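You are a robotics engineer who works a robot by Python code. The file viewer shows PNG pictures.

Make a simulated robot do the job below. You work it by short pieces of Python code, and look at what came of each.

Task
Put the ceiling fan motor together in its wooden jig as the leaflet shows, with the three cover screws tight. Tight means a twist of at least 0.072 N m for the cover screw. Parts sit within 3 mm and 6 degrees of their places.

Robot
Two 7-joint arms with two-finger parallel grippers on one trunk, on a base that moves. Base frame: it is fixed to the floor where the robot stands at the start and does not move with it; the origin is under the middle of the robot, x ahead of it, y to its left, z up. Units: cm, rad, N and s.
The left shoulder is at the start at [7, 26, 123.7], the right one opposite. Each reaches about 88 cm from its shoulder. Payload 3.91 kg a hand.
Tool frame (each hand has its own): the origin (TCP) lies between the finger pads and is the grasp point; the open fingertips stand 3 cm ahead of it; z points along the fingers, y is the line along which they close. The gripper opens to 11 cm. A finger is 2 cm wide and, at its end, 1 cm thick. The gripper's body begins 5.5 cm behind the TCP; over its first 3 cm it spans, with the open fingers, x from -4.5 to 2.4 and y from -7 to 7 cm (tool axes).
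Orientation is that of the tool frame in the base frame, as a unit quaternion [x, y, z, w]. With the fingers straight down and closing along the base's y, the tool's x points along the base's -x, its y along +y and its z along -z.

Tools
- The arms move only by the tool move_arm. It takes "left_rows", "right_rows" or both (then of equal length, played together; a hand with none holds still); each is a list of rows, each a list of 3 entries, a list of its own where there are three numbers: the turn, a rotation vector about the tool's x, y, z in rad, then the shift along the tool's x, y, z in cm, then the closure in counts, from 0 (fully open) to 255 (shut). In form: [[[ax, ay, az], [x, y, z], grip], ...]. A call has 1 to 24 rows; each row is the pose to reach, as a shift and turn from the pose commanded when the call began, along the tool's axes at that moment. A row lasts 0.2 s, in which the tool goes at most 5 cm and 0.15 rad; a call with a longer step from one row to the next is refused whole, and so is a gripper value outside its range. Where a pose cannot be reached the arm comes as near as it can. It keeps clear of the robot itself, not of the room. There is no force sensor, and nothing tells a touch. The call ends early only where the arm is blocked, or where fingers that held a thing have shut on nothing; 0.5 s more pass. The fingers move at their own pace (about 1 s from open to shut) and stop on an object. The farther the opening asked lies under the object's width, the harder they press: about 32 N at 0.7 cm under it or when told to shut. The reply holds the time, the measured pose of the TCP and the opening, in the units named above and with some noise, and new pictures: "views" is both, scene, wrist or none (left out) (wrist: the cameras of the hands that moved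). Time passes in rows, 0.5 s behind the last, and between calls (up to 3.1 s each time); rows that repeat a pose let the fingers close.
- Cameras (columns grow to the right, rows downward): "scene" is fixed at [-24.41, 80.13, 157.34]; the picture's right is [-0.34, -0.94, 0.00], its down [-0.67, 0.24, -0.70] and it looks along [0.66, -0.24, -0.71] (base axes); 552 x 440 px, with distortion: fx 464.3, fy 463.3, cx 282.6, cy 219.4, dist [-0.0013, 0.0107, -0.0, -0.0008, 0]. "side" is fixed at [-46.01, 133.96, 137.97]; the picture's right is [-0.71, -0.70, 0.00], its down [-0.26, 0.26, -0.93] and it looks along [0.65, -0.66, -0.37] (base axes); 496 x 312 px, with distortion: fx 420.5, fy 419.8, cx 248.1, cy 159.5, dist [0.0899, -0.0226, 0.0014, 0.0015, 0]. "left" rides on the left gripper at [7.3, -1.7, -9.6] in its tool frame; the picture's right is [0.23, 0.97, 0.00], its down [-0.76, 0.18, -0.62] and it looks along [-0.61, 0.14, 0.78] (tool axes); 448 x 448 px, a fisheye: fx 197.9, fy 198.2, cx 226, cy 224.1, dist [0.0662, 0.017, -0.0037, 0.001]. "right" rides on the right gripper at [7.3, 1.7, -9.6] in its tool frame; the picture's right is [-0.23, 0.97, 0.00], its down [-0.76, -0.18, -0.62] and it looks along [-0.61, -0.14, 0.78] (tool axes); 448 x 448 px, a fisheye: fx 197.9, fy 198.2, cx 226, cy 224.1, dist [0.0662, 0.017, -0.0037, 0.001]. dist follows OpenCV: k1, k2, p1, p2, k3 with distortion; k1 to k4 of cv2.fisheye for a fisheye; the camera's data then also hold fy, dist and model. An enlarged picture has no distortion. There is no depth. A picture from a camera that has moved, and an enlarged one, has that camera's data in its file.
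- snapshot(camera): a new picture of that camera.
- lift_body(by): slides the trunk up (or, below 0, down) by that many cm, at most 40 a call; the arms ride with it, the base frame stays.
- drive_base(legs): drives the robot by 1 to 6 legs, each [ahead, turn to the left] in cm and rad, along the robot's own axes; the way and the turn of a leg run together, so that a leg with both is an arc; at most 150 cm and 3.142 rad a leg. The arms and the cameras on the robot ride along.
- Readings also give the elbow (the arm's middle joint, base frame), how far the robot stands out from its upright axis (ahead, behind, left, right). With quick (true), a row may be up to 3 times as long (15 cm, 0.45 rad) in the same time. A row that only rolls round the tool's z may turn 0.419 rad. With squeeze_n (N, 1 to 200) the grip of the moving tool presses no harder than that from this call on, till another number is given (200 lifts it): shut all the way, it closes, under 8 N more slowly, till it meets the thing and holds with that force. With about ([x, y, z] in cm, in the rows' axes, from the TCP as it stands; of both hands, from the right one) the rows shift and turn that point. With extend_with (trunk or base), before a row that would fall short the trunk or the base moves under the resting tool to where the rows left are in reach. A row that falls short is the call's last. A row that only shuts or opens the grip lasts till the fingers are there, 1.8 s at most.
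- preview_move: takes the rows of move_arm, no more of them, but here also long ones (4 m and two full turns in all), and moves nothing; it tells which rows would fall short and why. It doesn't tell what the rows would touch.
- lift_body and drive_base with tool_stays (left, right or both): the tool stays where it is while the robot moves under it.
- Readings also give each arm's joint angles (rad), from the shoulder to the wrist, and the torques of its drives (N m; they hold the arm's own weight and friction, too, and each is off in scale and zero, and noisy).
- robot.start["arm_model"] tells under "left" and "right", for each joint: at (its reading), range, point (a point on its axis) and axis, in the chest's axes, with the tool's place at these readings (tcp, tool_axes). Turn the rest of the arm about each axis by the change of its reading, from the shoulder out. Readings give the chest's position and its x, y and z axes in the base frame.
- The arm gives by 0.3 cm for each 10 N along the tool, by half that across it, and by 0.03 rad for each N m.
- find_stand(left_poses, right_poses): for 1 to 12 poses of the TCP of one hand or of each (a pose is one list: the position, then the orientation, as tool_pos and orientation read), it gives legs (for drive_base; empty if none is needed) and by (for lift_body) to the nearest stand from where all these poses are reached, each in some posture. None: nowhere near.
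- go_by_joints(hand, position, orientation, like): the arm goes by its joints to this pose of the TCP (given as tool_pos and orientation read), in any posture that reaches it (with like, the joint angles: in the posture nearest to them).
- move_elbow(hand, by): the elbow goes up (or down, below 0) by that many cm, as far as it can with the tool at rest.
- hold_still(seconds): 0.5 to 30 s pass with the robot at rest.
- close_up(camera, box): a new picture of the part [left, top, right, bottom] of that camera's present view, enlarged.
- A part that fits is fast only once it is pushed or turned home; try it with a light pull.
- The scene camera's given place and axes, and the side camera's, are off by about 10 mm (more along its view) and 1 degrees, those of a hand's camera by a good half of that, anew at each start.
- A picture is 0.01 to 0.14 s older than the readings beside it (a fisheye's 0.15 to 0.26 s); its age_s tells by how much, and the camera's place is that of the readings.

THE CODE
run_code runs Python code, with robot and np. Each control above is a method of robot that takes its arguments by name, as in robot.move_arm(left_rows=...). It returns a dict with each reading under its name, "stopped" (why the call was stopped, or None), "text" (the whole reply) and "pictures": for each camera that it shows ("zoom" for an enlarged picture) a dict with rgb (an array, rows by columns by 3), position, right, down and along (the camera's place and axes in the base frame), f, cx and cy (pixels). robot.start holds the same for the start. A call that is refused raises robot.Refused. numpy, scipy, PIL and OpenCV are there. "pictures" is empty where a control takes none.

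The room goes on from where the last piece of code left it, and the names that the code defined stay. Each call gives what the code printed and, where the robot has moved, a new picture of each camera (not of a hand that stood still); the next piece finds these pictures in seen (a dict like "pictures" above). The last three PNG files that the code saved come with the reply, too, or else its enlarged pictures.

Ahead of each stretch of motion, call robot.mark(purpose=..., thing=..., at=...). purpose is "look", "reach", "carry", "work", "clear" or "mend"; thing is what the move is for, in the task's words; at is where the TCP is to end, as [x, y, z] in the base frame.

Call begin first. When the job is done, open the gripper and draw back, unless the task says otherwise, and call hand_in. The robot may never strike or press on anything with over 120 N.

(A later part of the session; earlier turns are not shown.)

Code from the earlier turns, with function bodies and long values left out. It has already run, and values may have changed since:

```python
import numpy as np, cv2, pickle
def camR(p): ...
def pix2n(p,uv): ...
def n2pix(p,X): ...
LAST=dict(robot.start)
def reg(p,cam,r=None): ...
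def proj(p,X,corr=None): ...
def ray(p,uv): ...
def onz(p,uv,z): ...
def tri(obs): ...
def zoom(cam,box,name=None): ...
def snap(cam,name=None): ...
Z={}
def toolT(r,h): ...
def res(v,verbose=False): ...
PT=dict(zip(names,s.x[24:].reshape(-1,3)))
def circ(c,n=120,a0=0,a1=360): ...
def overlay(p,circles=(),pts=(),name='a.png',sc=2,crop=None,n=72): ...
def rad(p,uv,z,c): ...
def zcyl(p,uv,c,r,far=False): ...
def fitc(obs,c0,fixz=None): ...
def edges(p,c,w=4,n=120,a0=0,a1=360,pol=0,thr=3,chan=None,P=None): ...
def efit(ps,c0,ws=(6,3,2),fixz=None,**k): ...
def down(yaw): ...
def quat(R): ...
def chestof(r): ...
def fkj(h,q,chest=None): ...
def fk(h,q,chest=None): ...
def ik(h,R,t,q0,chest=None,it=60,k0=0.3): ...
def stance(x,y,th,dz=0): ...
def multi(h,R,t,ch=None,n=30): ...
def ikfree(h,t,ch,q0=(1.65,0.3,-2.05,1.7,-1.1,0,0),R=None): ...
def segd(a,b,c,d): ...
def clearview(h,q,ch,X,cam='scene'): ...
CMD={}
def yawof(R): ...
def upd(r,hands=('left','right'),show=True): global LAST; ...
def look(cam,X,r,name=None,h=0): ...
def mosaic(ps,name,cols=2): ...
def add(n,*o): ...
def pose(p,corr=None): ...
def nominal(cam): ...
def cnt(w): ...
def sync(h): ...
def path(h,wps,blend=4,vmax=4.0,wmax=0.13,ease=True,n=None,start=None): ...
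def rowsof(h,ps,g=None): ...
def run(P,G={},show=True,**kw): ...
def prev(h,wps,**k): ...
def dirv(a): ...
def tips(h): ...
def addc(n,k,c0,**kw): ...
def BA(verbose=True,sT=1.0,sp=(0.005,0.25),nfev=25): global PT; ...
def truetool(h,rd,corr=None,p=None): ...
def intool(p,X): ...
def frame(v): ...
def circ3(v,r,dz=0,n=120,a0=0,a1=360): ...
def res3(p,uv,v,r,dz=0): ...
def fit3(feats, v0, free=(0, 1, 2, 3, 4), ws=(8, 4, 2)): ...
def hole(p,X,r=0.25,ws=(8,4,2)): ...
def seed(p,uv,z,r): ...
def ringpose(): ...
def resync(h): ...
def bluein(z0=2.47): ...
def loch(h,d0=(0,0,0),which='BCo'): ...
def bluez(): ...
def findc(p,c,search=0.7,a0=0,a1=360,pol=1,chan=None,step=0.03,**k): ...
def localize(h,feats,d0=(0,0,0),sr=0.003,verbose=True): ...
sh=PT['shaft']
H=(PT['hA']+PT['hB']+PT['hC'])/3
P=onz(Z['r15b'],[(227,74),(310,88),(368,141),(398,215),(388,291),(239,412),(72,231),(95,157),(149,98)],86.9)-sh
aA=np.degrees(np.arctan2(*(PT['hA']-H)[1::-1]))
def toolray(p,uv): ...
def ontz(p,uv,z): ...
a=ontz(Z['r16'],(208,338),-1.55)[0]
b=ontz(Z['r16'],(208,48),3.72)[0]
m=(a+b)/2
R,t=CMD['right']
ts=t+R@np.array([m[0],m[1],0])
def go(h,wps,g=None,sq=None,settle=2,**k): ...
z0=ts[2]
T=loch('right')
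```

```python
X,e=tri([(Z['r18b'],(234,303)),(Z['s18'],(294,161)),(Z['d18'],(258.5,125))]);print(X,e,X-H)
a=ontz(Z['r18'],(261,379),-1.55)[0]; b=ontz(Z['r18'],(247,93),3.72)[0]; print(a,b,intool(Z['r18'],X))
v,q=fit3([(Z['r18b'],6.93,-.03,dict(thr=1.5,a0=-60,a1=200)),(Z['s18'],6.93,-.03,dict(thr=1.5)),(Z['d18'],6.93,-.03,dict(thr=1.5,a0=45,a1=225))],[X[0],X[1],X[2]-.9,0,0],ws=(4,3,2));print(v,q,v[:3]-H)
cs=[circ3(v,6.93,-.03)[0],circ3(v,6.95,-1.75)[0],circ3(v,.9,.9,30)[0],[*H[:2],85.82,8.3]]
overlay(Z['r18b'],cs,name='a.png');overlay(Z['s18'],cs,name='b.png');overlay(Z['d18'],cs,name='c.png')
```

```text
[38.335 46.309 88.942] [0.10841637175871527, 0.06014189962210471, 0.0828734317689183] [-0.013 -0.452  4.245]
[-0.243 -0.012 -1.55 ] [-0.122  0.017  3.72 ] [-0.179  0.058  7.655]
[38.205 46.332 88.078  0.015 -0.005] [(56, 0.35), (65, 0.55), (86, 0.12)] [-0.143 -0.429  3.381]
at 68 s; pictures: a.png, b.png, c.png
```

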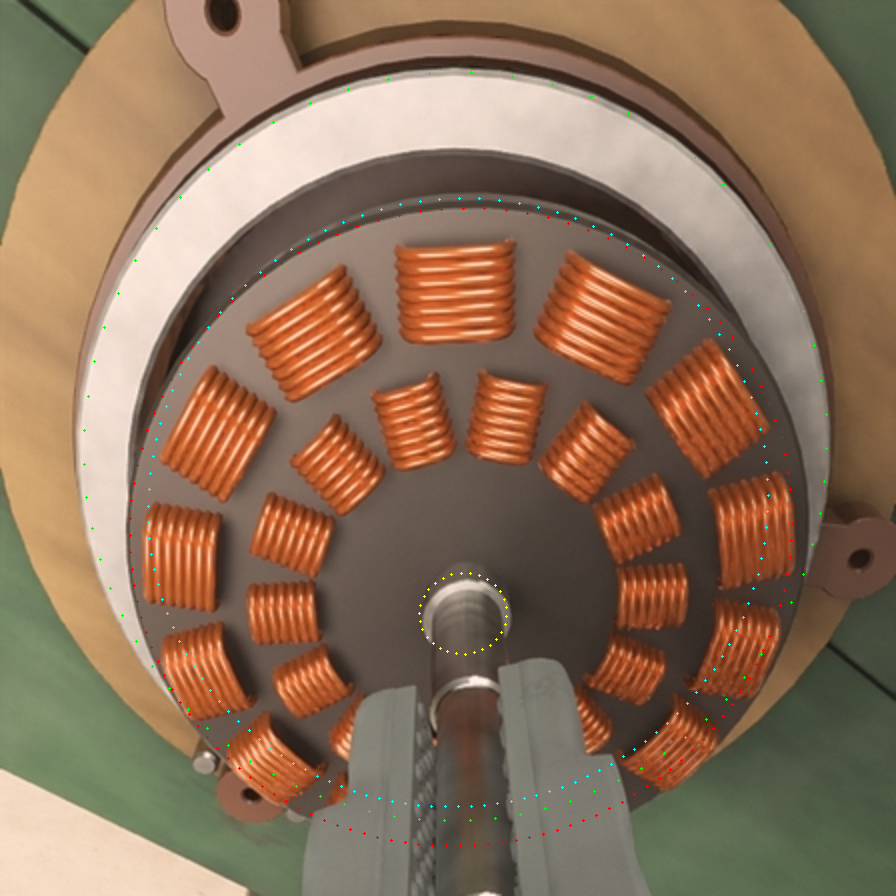

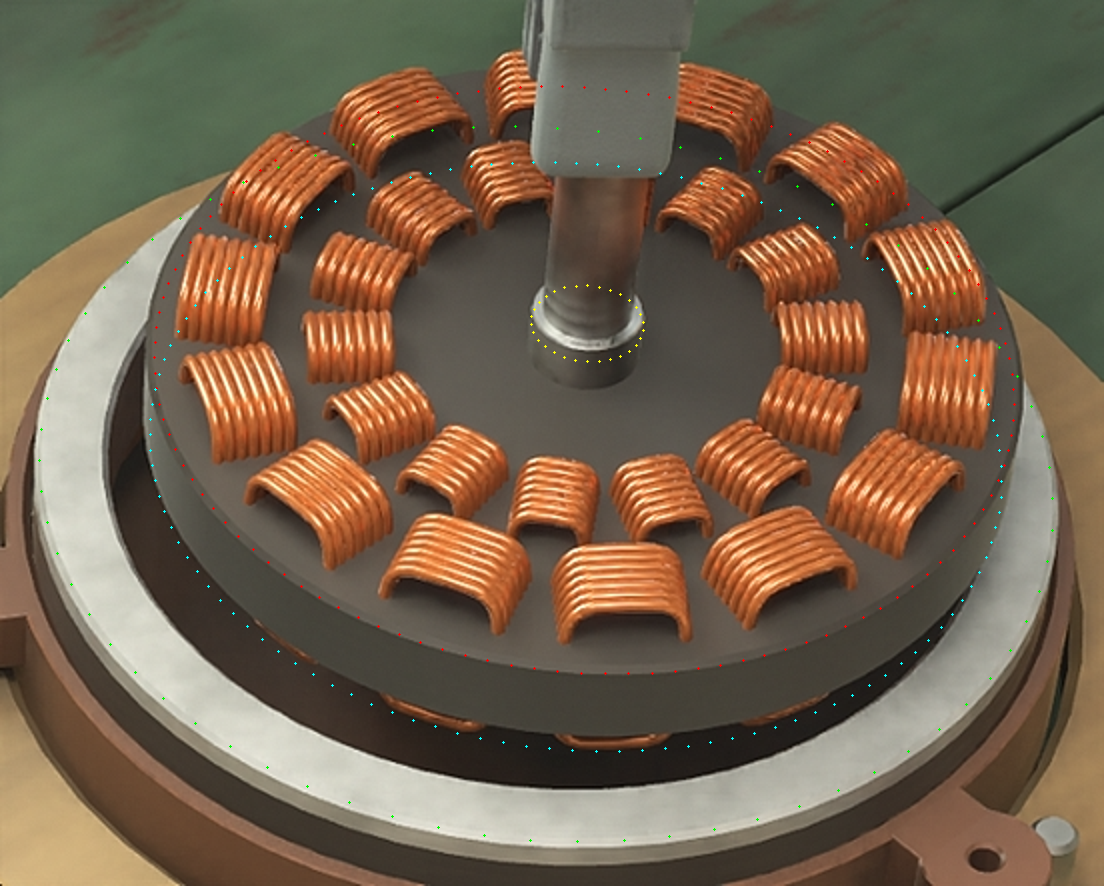

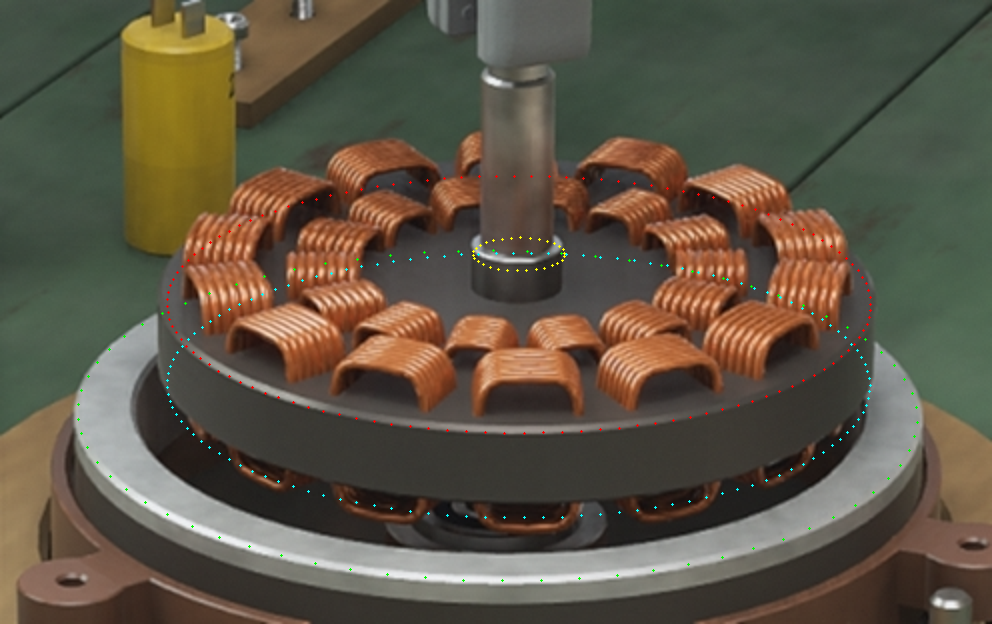

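```python
def discfit(pr,ps,pd,v,free=(0,1,2)):
    fe=[(pr,7.04,-.06,dict(thr=2,pol=1,a0=-50,a1=10,n=40)),(pr,7.04,-.06,dict(thr=2,pol=1,a0=140,a1=190,n=40)),
        (ps,7.04,-.06,dict(thr=2,pol=1,a0=25,a1=65,n=40)),(ps,7.04,-.06,dict(thr=2,pol=1,a0=238,a1=265,n=40)),
        (pd,7.04,-1.2,dict(thr=2,pol=1,a0=42,a1=47,n=20)),(pd,7.04,-1.2,dict(thr=2,pol=1,a0=220,a1=225,n=20))]
    return fit3(fe,v,free=free,ws=(6,3,2))
for z in(88.0,88.1,88.2): print(discfit(Z['r18b'],Z['s18'],Z['d18'],[38.33,46.31,z,0,0],(0,1)))
v,q=discfit(Z['r18b'],Z['s18'],Z['d18'],[38.33,46.31,88.1,0,0]);print(v,q)
fe=[(Z['r18b'],8.38,-.1,dict(pol=-1,a0=-25,a1=10,n=40)),(Z['r18b'],8.38,-.1,dict(pol=-1,a0=135,a1=175,n=40)),(Z['s18'],8.38,-.1,dict(pol=-1,a0=30,a1=70,n=40)),(Z['s18'],8.38,-.1,dict(pol=-1,a0=235,a1=255,n=40))]
print(fit3(fe,[*H[:2],85.82,0,0],free=(0,1),ws=(4,2)),H,PT['seat'])
cs=[circ3(v,7.04,-.06)[0],circ3(v,7.04,-1.45)[0],circ3(v,.9,.9,30)[0],[*H[:2],85.72,8.38]]
overlay(Z['r18b'],cs,name='a.png');overlay(Z['s18'],cs,name='b.png');overlay(Z['d18'],cs,name='c.png')
```

```text
(array([38.374, 46.172, 88.   ,  0.   ,  0.   ]), [(40, 0.53), (17, 1.01), (8, 1.08), (40, 0.75), (20, 0.24)])
(array([38.353, 46.206, 88.1  ,  0.   ,  0.   ]), [(40, 0.37), (14, 0.71), (8, 1.06), (40, 0.47), (10, 1.65), (20, 0.16)])
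(array([38.331, 46.24 , 88.2  ,  0.   ,  0.   ]), [(40, 0.21), (15, 0.79), (14, 1.56), (39, 0.15), (8, 1.57), (20, 0.35)])
[38.29  46.305 88.382  0.     0.   ] [(40, 0.18), (33, 0.22), (31, 0.57), (38, 0.21), (13, 1.39), (20, 0.23)]
(array([38.326, 46.777, 85.82 ,  0.   ,  0.   ]), [(40, 0.32), (31, 1.61), (40, 0.72), (40, 0.41)]) [38.348 46.761 84.697] [38.316 46.758 83.435]
at 68 s; pictures: a.png, b.png, c.png
```

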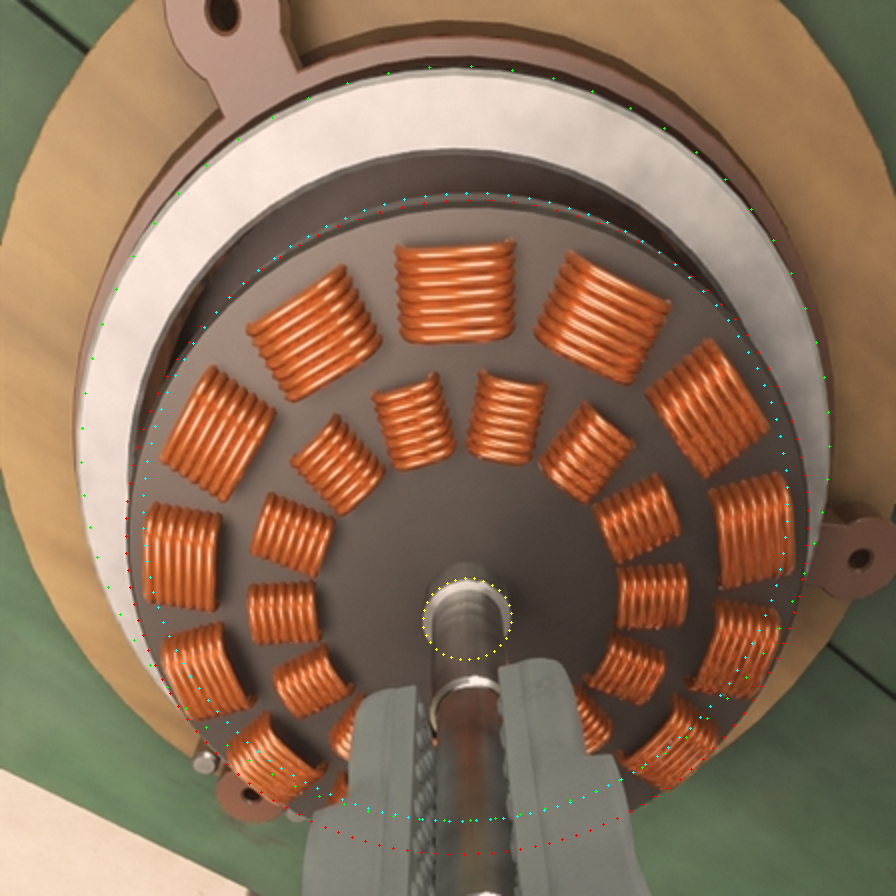

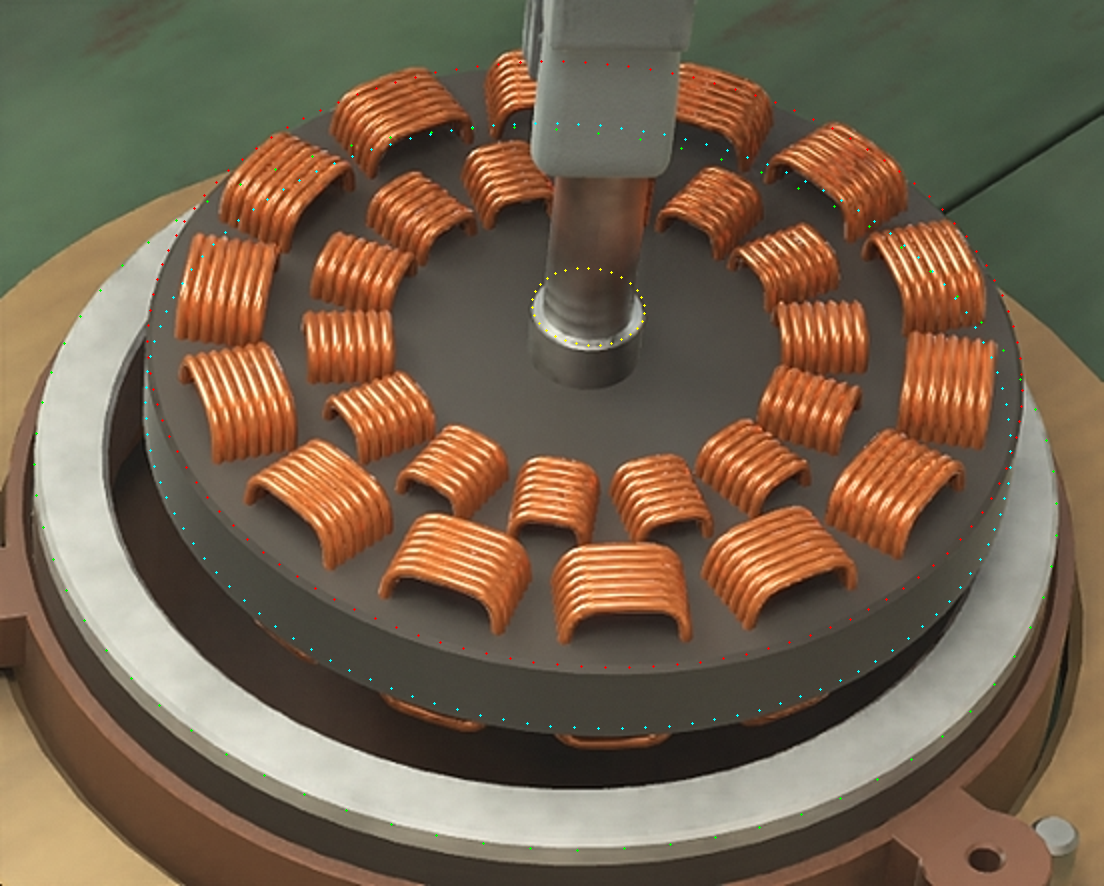

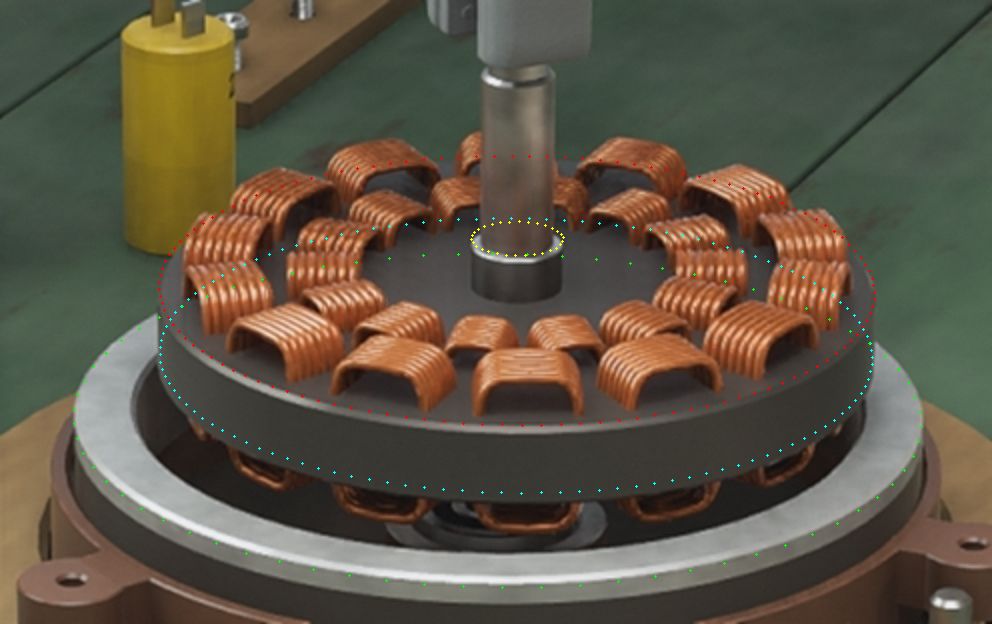

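```python
R,t=CMD['right']; ta=t+[0.03,0.48,-0.6]
r=run({'right':[(R,ta+[0,0,.3]),(R,ta),(R,ta)]})
T=loch('right');print(T[1])
a=look('right',[*H[:2],87],8.5);b=look('scene',[*H[:2],87],9);c=look('side',[*H[:2],88],8)
v,q=discfit(a,b,c,[38.33,46.77,87.7,0,0]);print(v,q)
cs=[circ3(v,7.04,-.2)[0],circ3(v,7.04,-1.6)[0],circ3(v,.9,.7,30)[0],[*H[:2],85.72,8.38]]
overlay(a,cs,name='a.png');overlay(b,cs,name='b.png')
```

```text
t=69.1 right pos [38.38 47.17 95.68] yaw -110.0 zaxis [-0.001  0.004 -1.   ] open 1.18 q [ 1.805 -0.068 -1.943  1.756 -1.147  0.155 -0.166] tau [24.67  2.89 12.56 -0.72  0.06 -0.05  0.1 ] err [ 0.05  -0.06   0.038] [0.004 0.001 0.001]
["right joints allow a turn about the tool's z of: [3.142, -2.967]"]
loc [-0.    -0.006 -0.002 -0.171  0.067  0.141] [(39, 1.42), (58, 0.46), (60, 1.13)]
[38.253 47.112 95.977]
[38.261 46.983 87.759  0.     0.   ] [(40, 0.33), (40, 0.14), (27, 1.2), (36, 0.54), (20, 1.02)]
at 69 s; pictures: scene, right, side, a.png, b.png
```

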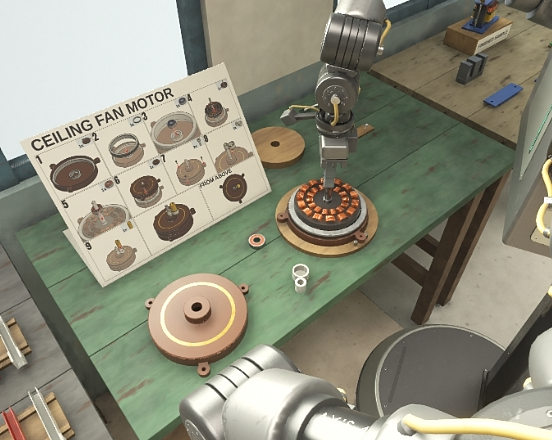

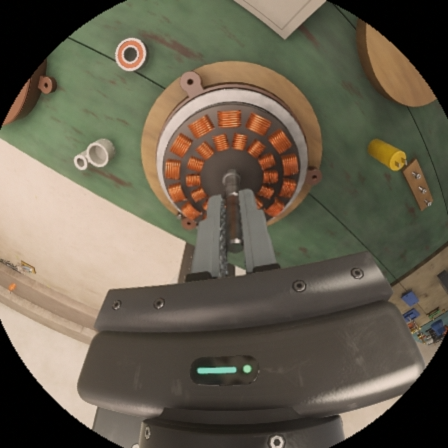

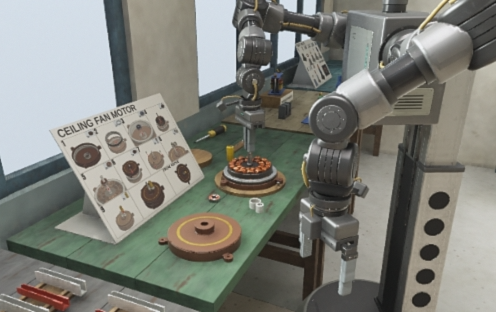

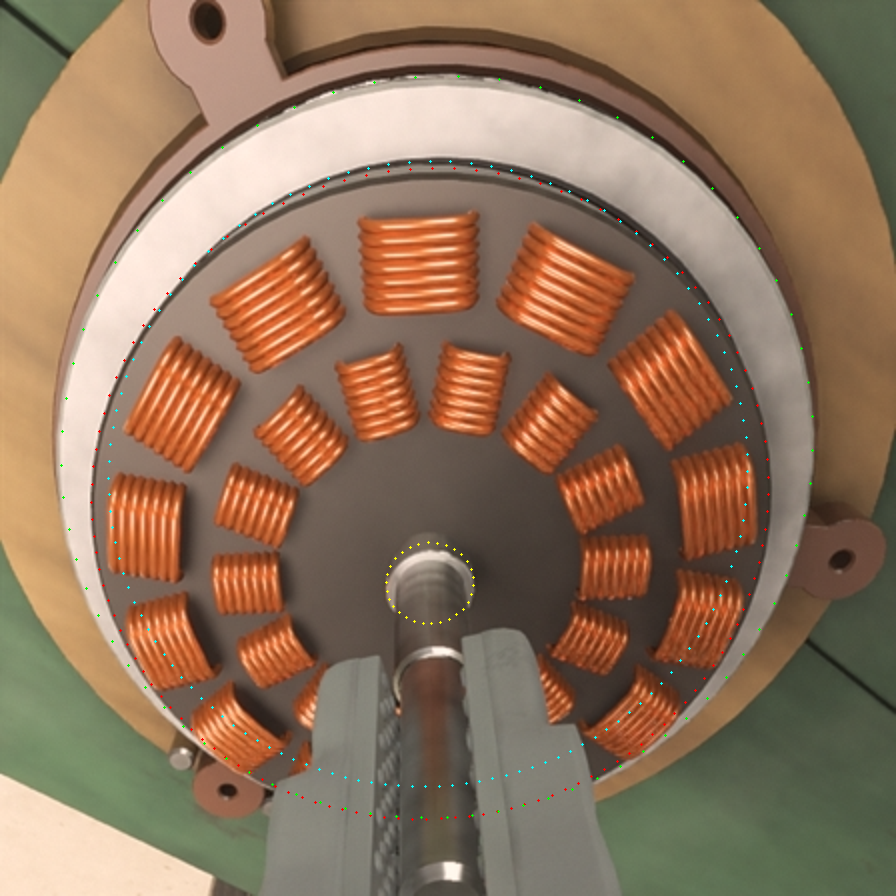

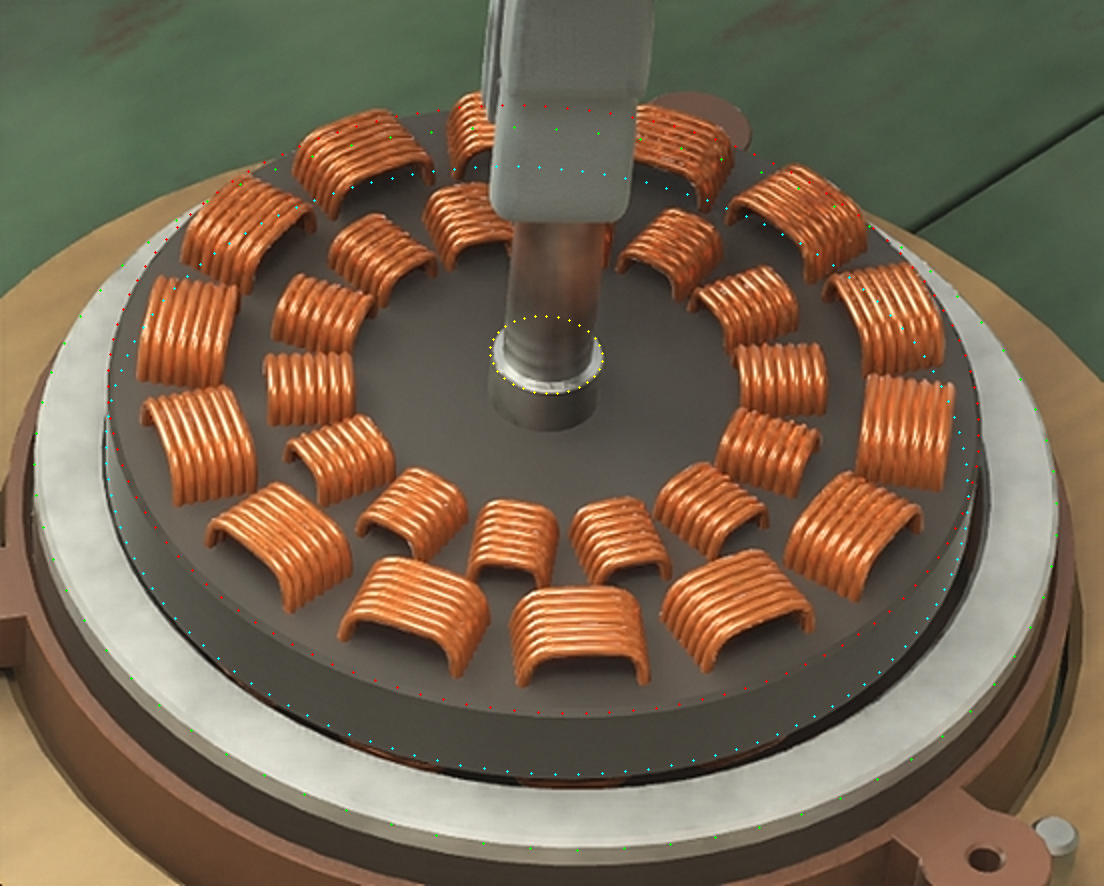

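```python
R,t=CMD['right']; ta=t+[0.05,-0.14,0]
r=run({'right':[(R,ta-[0,0,d]) for d in(.05,.25,.5,.8,1.1,1.4,1.7,1.9,1.9)]})
T=loch('right');print(T[1])
a=look('right',[*H[:2],86],8.5,'a.png');b=look('scene',[*H[:2],86],9,'b.png');c=look('side',[*H[:2],87],8,'c.png')
```

```text
t=71.0 right pos [38.44 47.06 93.84] yaw -110.0 zaxis [ 0.003  0.002 -1.   ] open 1.18 q [ 1.766 -0.079 -1.967  1.735 -1.136  0.124 -0.178] tau [23.93  2.64 12.13 -0.97  0.28 -0.15  0.14] err [ 0.06  -0.03   0.098] [ 0.002 -0.003  0.001]
["right joints allow a turn about the tool's z of: [3.142, -2.967]"]
loc [ 0.001 -0.006 -0.    -0.126  0.079  0.047] [(39, 1.41), (59, 0.55), (60, 1.14)]
[38.272 47.033 93.915]
at 71 s; pictures: scene, right, side, a.png, b.png, c.png
```

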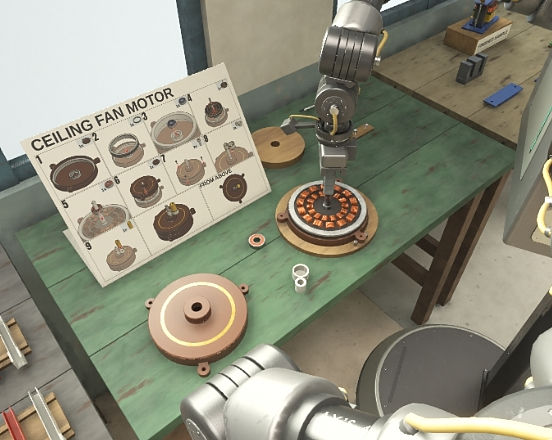

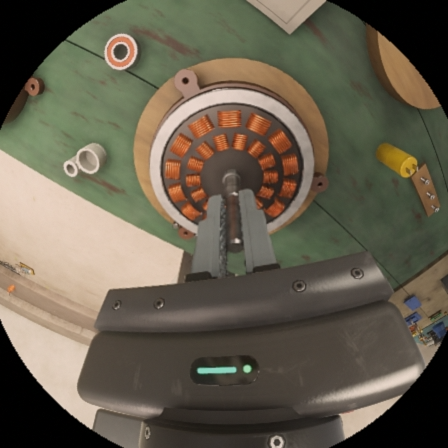

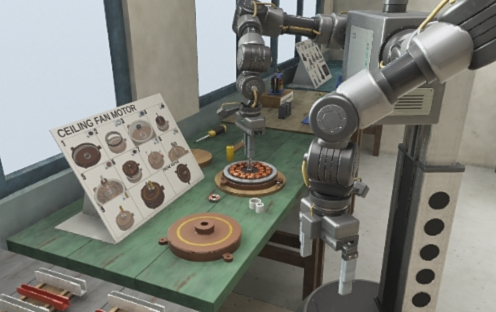

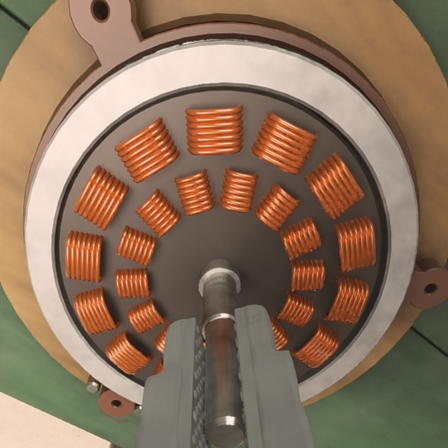

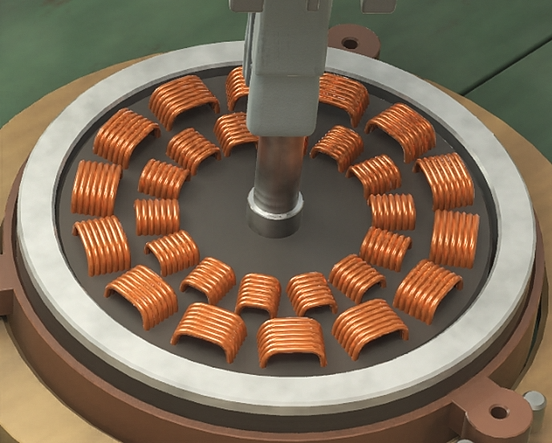

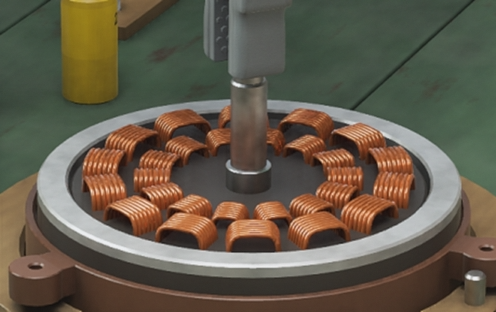

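```python
robot.mark(purpose='work',thing='stator',at=[38.4,47.05,93.7])
R,t=CMD['right']; tp=t+[0.02,-0.04,0]
def collar():
    b=look('scene',[*H[:2],87],4);c=look('side',[*H[:2],87],4); return b,c
r=run({'right':[(R,tp-[0,0,d]) for d in(.35,.7,1.1,1.1)]})
T=loch('right');print(T[1]); c1=collar()
r=run({'right':[(R,tp+[0,0,d]) for d in(-.4,0.2,.2)]})
T=loch('right');print(T[1]); c2=collar()
mosaic(c1+c2,'a.png')
```

```text
t=72.0 right pos [38.41 47.03 93.84] yaw -110.0 zaxis [ 0.005  0.003 -1.   ] open 1.18 q [ 1.766 -0.08  -1.97   1.731 -1.133  0.124 -0.18 ] tau [13.94  0.54  6.63 -0.37  0.72  0.01  0.05] err [ 0.01  -0.02   1.198] [ 0.003 -0.005  0.001]
["right joints allow a turn about the tool's z of: [3.142, -2.967]"]
loc [ 0.002 -0.006 -0.    -0.219  0.112  0.152] [(40, 1.59), (58, 0.62), (60, 1.23)]
[38.256 46.985 93.897]
t=72.9 right pos [38.63 46.92 93.91] yaw -110.2 zaxis [ 0.     0.003 -1.   ] open 1.18 q [ 1.77  -0.07  -1.965  1.751 -1.133  0.12  -0.173] tau [25.09  2.05 12.34 -1.15 -0.31  0.24  0.07] err [ 0.23  -0.13  -0.032] [ 0.003 -0.    -0.004]
["right joints allow a turn about the tool's z of: [3.142, -2.967]"]
loc [ 0.001 -0.006 -0.001 -0.165  0.219  0.176] [(38, 1.4), (60, 0.56), (60, 1.17)]
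[38.34  46.873 93.928]
at 73 s; pictures: scene, side, a.png
```

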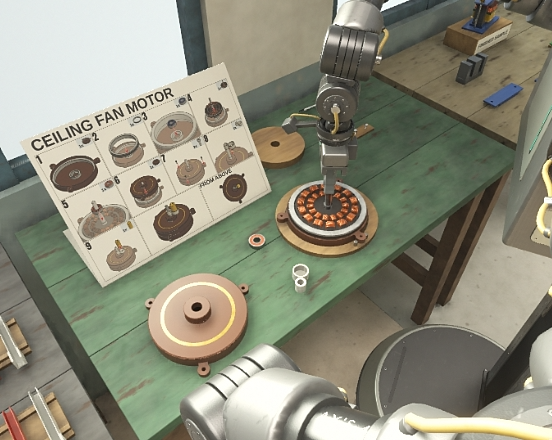

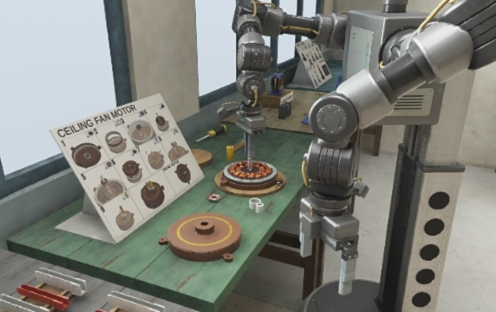

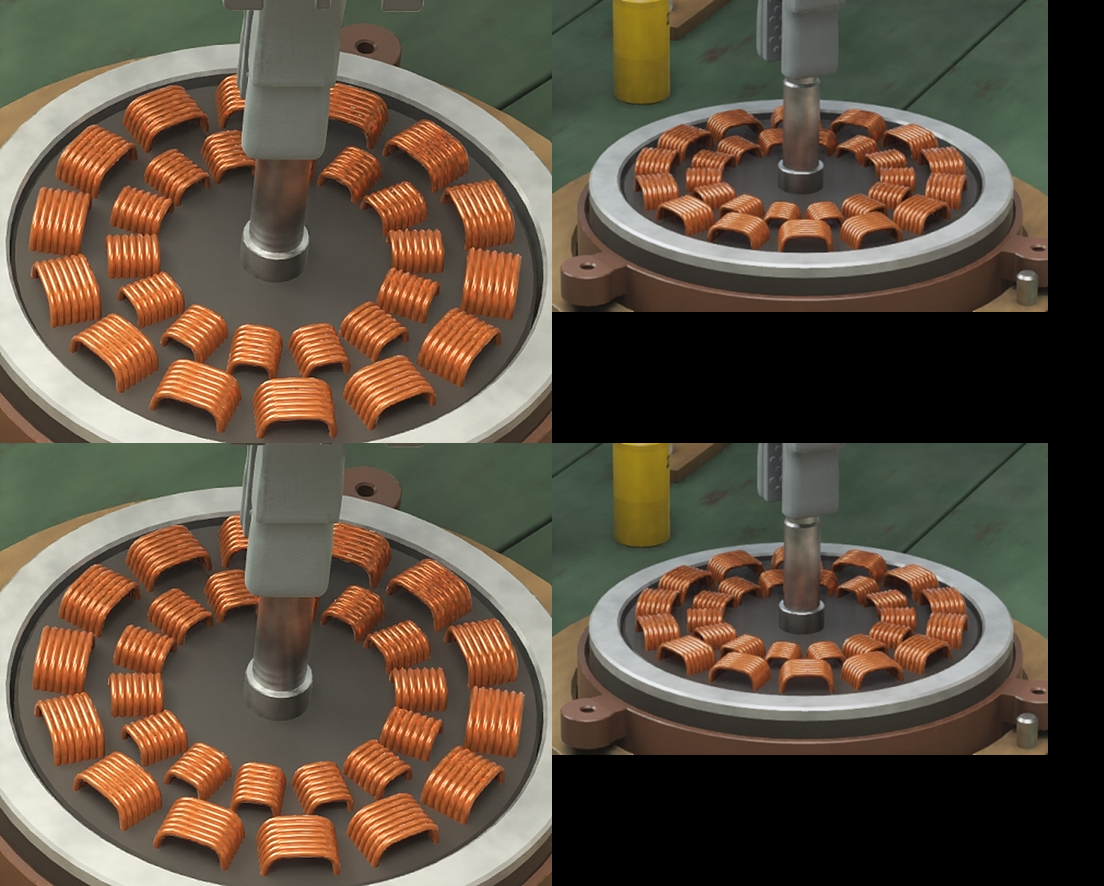

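```python
r=run({'right':[(R,tp+[0,0,d]) for d in(-.5,-1.0,-.4,-.4)]},{'right':[255,255,255,cnt(3)]},show=False)
s1=PT['sc1']
robot.mark(purpose='clear',thing='stator',at=[float(s1[0]),float(s1[1]),93])
r=go('right',[(None,tp+[0,0,8.5]),(None,[s1[0],s1[1],98]),(None,[s1[0],s1[1],93])],blend=2.5)
b=look('scene',[*H[:2],89],9,'a.png');c=look('side',[*H[:2],89],8,'b.png'); Z['s19']=b;Z['d19']=c
ch=chestof(LAST)
for yaw in(15,-20,-60,-100):
    for t in([36.57,63.4,92],[38.3,46.8,101],[22.25,78.9,88]):
        o=ikfree('left',t,ch,R=down(yaw)); print(yaw,t,o[0],round(o[2],2),[float(clearview('left',o[0],ch,X,c)) for c in('scene','side') for X in (H,H+[0,0,11])])
```

```text
["right joints allow a turn about the tool's z of: [3.142, -2.967]"]
t=77.9 right pos [62.45 30.95 92.97] yaw -110.2 zaxis [ 0.003 -0.    -1.   ] open 2.97 q [ 1.822  0.604 -2.154  1.909 -1.093  0.051 -0.724] tau [19.39 -0.56  8.92  0.62  0.07 -0.17  0.03] err [-0.042 -0.205 -0.03 ] [-0.    -0.003 -0.004]
["right joints allow a turn about the tool's z of: [3.665, -2.269]"]
15 [36.57, 63.4, 92] [ 1.732  0.25  -2.07   1.568 -1.112  0.157  2.338] 0.35 [8.0, 4.0, 17.2, 11.4]
15 [38.3, 46.8, 101] [ 1.972 -0.001 -1.98   1.873 -1.067  0.268  2.881] 0.4 [17.3, 13.7, 27.3, 17.8]
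15 [22.25, 78.9, 88] [ 1.624  0.666 -2.038  1.464 -1.142  0.086  1.829] 0.32 [2.9, 6.4, 11.0, 9.4]
-20 [36.57, 63.4, 92] [ 1.734  0.249 -2.075  1.568 -1.108  0.159  1.728] 0.36 [8.1, 4.0, 17.2, 11.4]
-20 [38.3, 46.8, 101] [ 1.974 -0.001 -1.983  1.873 -1.064  0.268  2.271] 0.4 [17.3, 13.7, 27.3, 17.8]
-20 [22.25, 78.9, 88] [ 1.627  0.665 -2.045  1.465 -1.138  0.089  1.221] 0.33 [2.8, 6.3, 11.0, 9.5]
-60 [36.57, 63.4, 92] [ 1.736  0.248 -2.079  1.569 -1.104  0.161  1.032] 0.36 [8.1, 4.1, 17.2, 11.4]
-60 [38.3, 46.8, 101] [ 1.976 -0.002 -1.985  1.873 -1.06   0.269  1.573] 0.4 [17.4, 13.8, 27.3, 17.7]
-60 [22.25, 78.9, 88] [ 1.63   0.664 -2.052  1.466 -1.133  0.091  0.524] 0.33 [2.8, 6.2, 11.0, 9.5]
-100 [36.57, 63.4, 92] [ 1.738  0.247 -2.083  1.569 -1.101  0.163  0.335] 0.37 [8.2, 4.1, 17.2, 11.4]
-100 [38.3, 46.8, 101] [ 1.977 -0.003 -1.987  1.873 -1.058  0.27   0.875] 0.4 [17.4, 13.8, 27.3, 17.7]
-100 [22.25, 78.9, 88] [ 1.632  0.663 -2.057  1.466 -1.13   0.093 -0.172] 0.34 [2.7, 6.2, 11.0, 9.5]
at 78 s; pictures: scene, right, side, a.png, b.png
```

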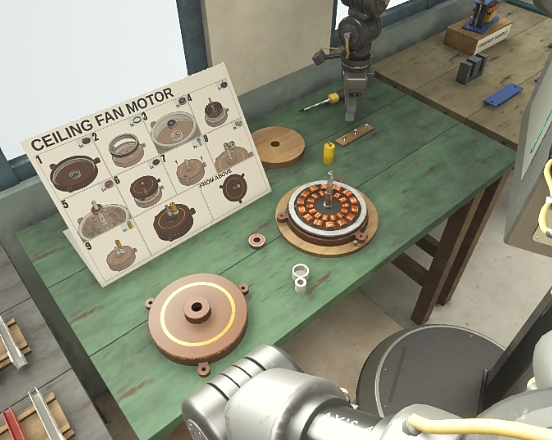

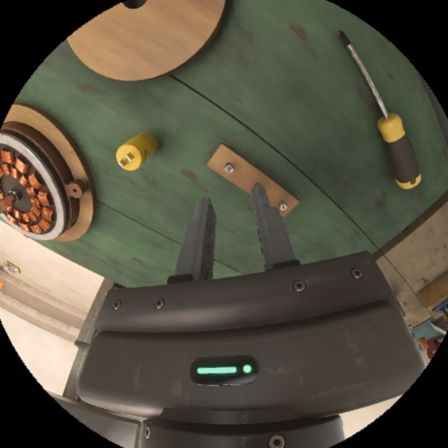

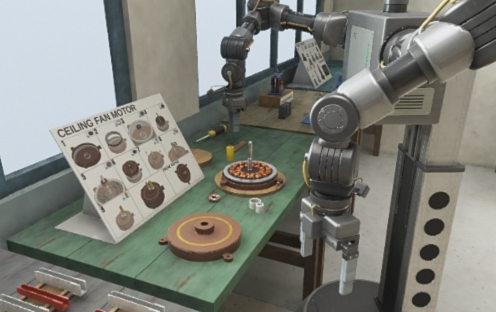

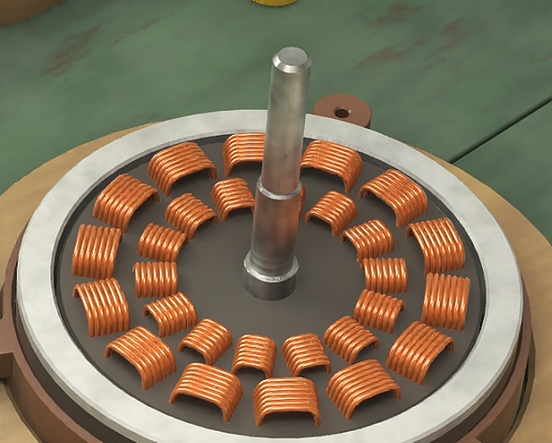

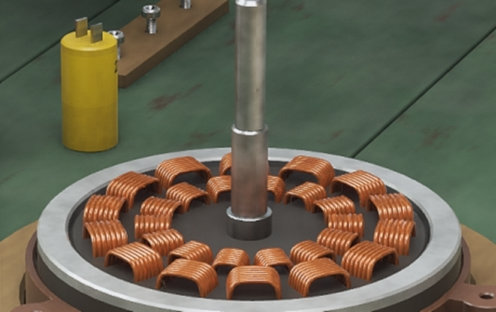

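```python
Z['d19b']=look('side',[*H[:2],92],4,'a.png')
print(onz(Z['s19'],(292,56),95.45),proj(Z['d19b'],[38.33,46.77,95.45]),zcyl(Z['s19'],[(278,200)],H,.74),zcyl(Z['s19'],[(270,283),(268,300)],H,.9))
q0=np.array(LAST['left_joint angles'])
for tg,yaw in(([5,72,101],20),([20,68,100],0),([34,63,98],10),([34,63,98],-70)):
    o=ikfree('left',tg,ch,R=down(yaw)); print(tg,o[0])
    for s in np.linspace(0,1,7):
        R_,t_,P=fk('left',q0+(o[0]-q0)*s,ch); print('   ',t_,R_[:,2],P[3])
```

```text
[[38.389 46.759 95.45 ]] [[250.864  69.108]] [90.053] [86.449 85.652]
[5, 72, 101] [ 2.17   1.131 -2.235  2.194 -1.34   0.132  2.105]
    [-11.114  77.91   93.078] [ 0.001 -0.002 -1.   ] [-26.407  66.706 133.755]
    [-11.76   74.706  91.712] [ 0.097 -0.062 -0.993] [-30.711  64.24  130.077]
    [-7.918 71.406 89.826] [ 0.198 -0.147 -0.969] [-31.633  64.053 125.14 ]
    [-2.005 68.985 89.557] [ 0.249 -0.223 -0.942] [-29.367  66.029 121.589]
    [ 3.158 67.983 91.451] [ 0.22  -0.247 -0.944] [-25.146  69.046 121.425]
    [ 5.734 68.968 95.239] [ 0.127 -0.176 -0.976] [-20.786  71.412 125.346]
    [  5.  72. 101.] [-0. -0. -1.] [-18.085  71.45  132.554]
[20, 68, 100] [ 2.001  0.696 -2.143  2.053 -1.17   0.16   2.056]
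    [-11.114  77.91   93.078] [ 0.001 -0.002 -1.   ] [-26.407  66.706 133.755]
    [-9.802 73.817 89.305] [ 0.162 -0.101 -0.982] [-30.762  64.681 127.325]
    [-2.32  69.549 86.187] [ 0.308 -0.227 -0.924] [-29.758  65.552 120.136]
    [ 7.349 65.815 86.219] [ 0.358 -0.347 -0.867] [-24.028  68.83  115.874]
    [15.203 63.334 89.017] [ 0.289 -0.391 -0.874] [-15.656  72.686 117.013]
    [19.403 63.675 93.409] [ 0.149 -0.284 -0.947] [ -7.366  74.727 123.972]
    [ 20.  68. 100.] [-0. -0. -1.] [ -1.582  72.889 135.093]
[34, 63, 98] [ 1.89   0.309 -2.092  1.74  -1.108  0.231  2.34 ]
    [-11.114  77.91   93.078] [ 0.001 -0.002 -1.   ] [-26.407  66.706 133.755]
    [-8.955 73.683 87.161] [ 0.205 -0.128 -0.97 ] [-30.791  64.857 124.866]
    [ 1.137 68.838 82.645] [ 0.376 -0.288 -0.881] [-27.908  66.134 115.61 ]
    [13.999 63.944 82.644] [ 0.413 -0.444 -0.795] [-18.903  69.685 110.612]
    [24.509 59.828 86.109] [ 0.304 -0.507 -0.807] [ -6.818  73.056 112.578]
    [30.831 58.838 90.945] [ 0.133 -0.371 -0.919] [  4.701  73.386 121.29 ]
    [34. 63. 98.] [-0. -0. -1.] [ 12.78   68.689 133.919]
[34, 63, 98] [ 1.894  0.307 -2.099  1.74  -1.102  0.234  0.945]
    [-11.114  77.91   93.078] [ 0.001 -0.002 -1.   ] [-26.407  66.706 133.755]
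    [-8.93  73.667 87.146] [ 0.206 -0.129 -0.97 ] [-30.793  64.856 124.853]
    [ 1.203 68.803 82.634] [ 0.378 -0.289 -0.88 ] [-27.892  66.14  115.59 ]
    [14.088 63.883 82.652] [ 0.415 -0.445 -0.794] [-18.862  69.701 110.608]
    [24.583 59.749 86.126] [ 0.305 -0.508 -0.805] [ -6.76   73.069 112.614]
    [30.869 58.773 90.948] [ 0.133 -0.372 -0.919] [  4.755  73.377 121.373]
    [34. 63. 98.] [-0. -0. -1.] [ 12.806  68.637 134.035]
at 78 s; pictures: a.png
```

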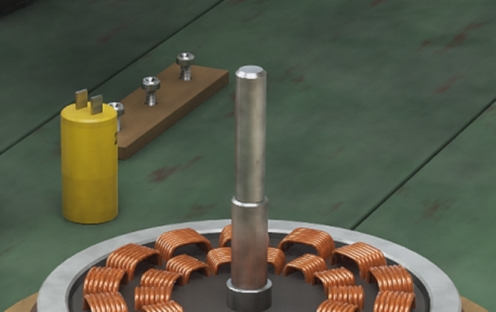

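```python
o_=PT['orange']
robot.mark(purpose='reach',thing='upper (orange) bearing',at=[float(o_[0]),float(o_[1]),85.6])
o=ikfree('left',[5,72,101],ch,R=down(-50)); print(o)
r=upd(robot.go_by_joints(hand='left',position=[5,72,101],orientation=quat(down(-50)),like=[float(x) for x in o[0]]))
CMD['left']=(down(-50),np.array([5,72,101.]))
prev('left',[(down(-100),[o_[0],o_[1],96]),(None,[o_[0],o_[1],90])])
```

```text
(array([ 2.173,  1.13 , -2.24 ,  2.194, -1.337,  0.132,  0.883]), np.float64(9.559374836295625e-14), np.float64(0.12888753798126573))
t=83.3 left pos [  5.05  71.86 101.01] yaw -50.3 zaxis [ 0.004  0.003 -1.   ] open 11.03 q [ 2.169  1.14  -2.222  2.199 -1.349  0.134  0.88 ] tau [12.42 -8.59  6.6  -1.42 -0.04  0.    0.13] err [16.11 -6.12  8.11] [ 0.01  -0.001 -2.101]
t=83.3 right pos [62.44 30.97 92.99] yaw -110.2 zaxis [ 0.003  0.002 -1.   ] open 2.97 q [ 1.82   0.607 -2.147  1.909 -1.1    0.051 -0.724] tau [19.69 -1.01  8.84  0.38 -0.07 -0.14  0.02] err [-0.052 -0.185 -0.01 ] [ 0.002 -0.003 -0.004]
11 rows: every row is in reach
at 83 s; pictures: scene, left, side
```

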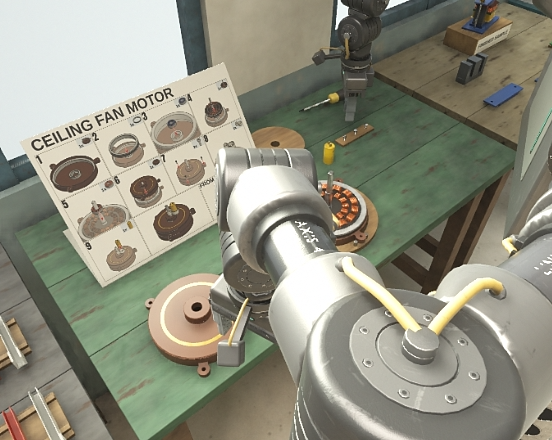

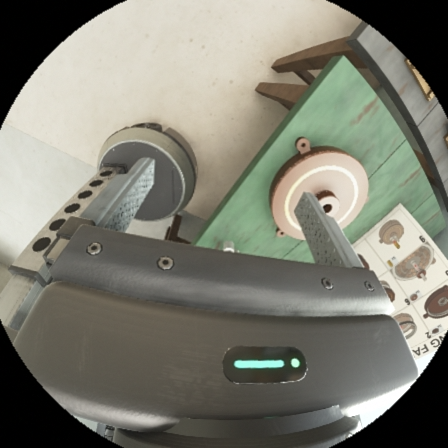

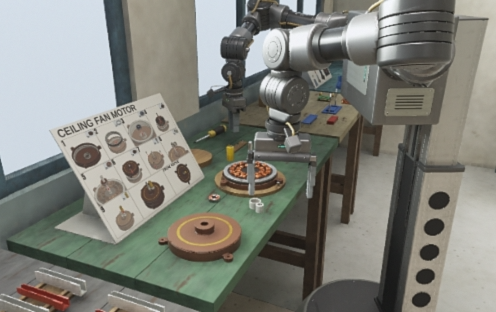

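```python
ks=['c2','c3','boss']
for n in ks: Z['l20_'+n]=look('left',PT[n],1.5)
print([(n,proj(Z['l20_'+n],PT[n])[0]) for n in ks])
r=go('left',[(down(-100),[o_[0],o_[1],96]),(None,[o_[0],o_[1],89.5])],g=cnt(5.5))
k2=['orange','c2','c1']
for n in k2: Z['l21_'+n]=look('left',PT[n],2.2 if n=='orange' else 1.2)
print([(n,proj(Z['l21_'+n],PT[n])[0]) for n in k2])
mosaic([Z['l20_'+n] for n in ks]+[Z['l21_'+n] for n in k2],'a.png',3)
```

```text
[('c2', array([200.859, 230.958])), ('c3', array([197.855, 257.233])), ('boss', array([190.324, 239.941]))]
t=86.2 left pos [36.55 63.6  89.36] yaw -100.2 zaxis [ 0.002  0.001 -1.   ] open 5.44 q [ 1.723  0.223 -2.162  1.552 -1.016  0.155  0.339] tau [22.89  0.19  6.01 -1.36 -0.02 -0.13  0.15] err [-0.02   0.208 -0.14 ] [ 0.001 -0.002 -0.004]
["left joints allow a turn about the tool's z of: [3.491, -2.793]"]
Traceback (most recent call last):
  File "code71", line 7, in <module>
    for n in k2: Z['l21_'+n]=look('left',PT[n],2.2 if n=='orange' else 1.2)
                             ~~~~^^^^^^^^^^^^^^^^^^^^^^^^^^^^^^^^^^^^^^^^^^
  File "code20", line 13, in look
    z=zoom(cam,np.round(b),name); z['read']=LAST; return z
  File "code7", line 62, in zoom
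    r=robot.close_up(camera=cam,box=[float(x) for x in box])
Refused: -93.0 is not a number from 0 to 448
at 86 s; pictures: scene, left, side, 294_zoom.png, 296_zoom.png, 297_zoom.png
```

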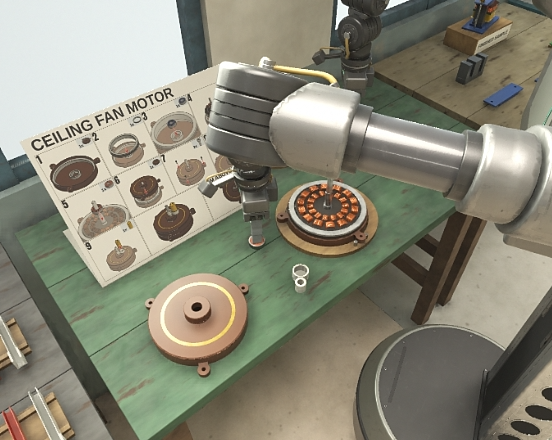

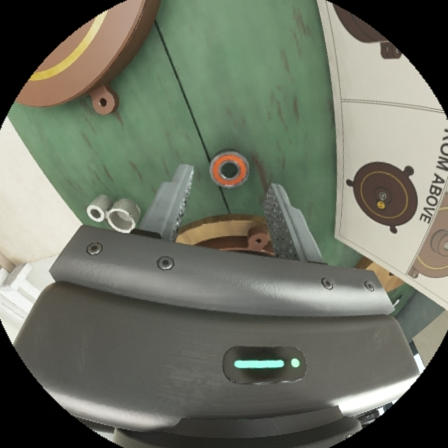

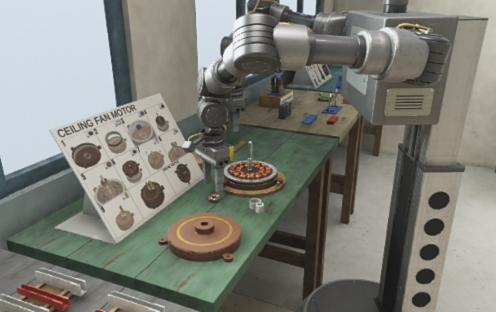

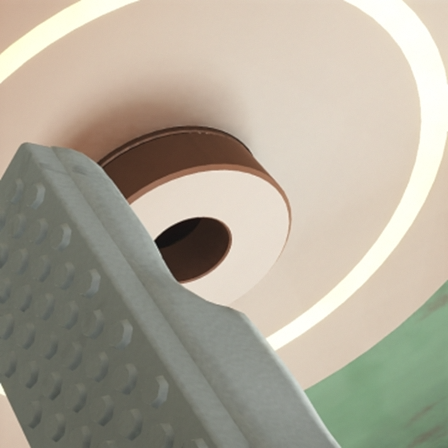

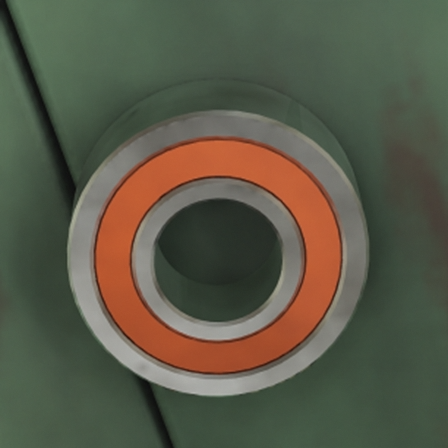

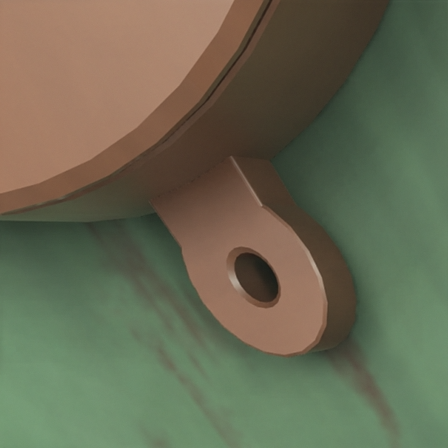

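```python
for n in ['hB','clipS']: Z['l21_'+n]=look('left',PT[n],1.2 if n=='hB' else 3)
R,t=toolT(LAST,'left'); Z['l21_f']=look('left',t+[0,0,-2.5],3.2)
print(proj(Z['l21_f'],tips('left')),[(n,proj(Z['l21_'+n],PT[n])[0]) for n in ['hB','clipS','c2','orange']])
mosaic([Z['l20_c2'],Z['l20_c3'],Z['l21_hB'],Z['l21_clipS'],Z['l21_f']],'a.png',3)
Z['l21_leaf']=zoom('left',[345,150,425,240],'b.png'); Z['l21_leaf']['read']=LAST
```

```text
[[404.404 228.027]
 [ 49.976 146.129]
 [361.14  330.879]
 [ 33.158 261.305]] [('hB', array([206.66 , 224.965])), ('clipS', array([245.768, 243.004])), ('c2', array([260.716, 267.39 ])), ('orange', array([216.797, 249.752]))]
at 86 s; pictures: a.png, b.png
```

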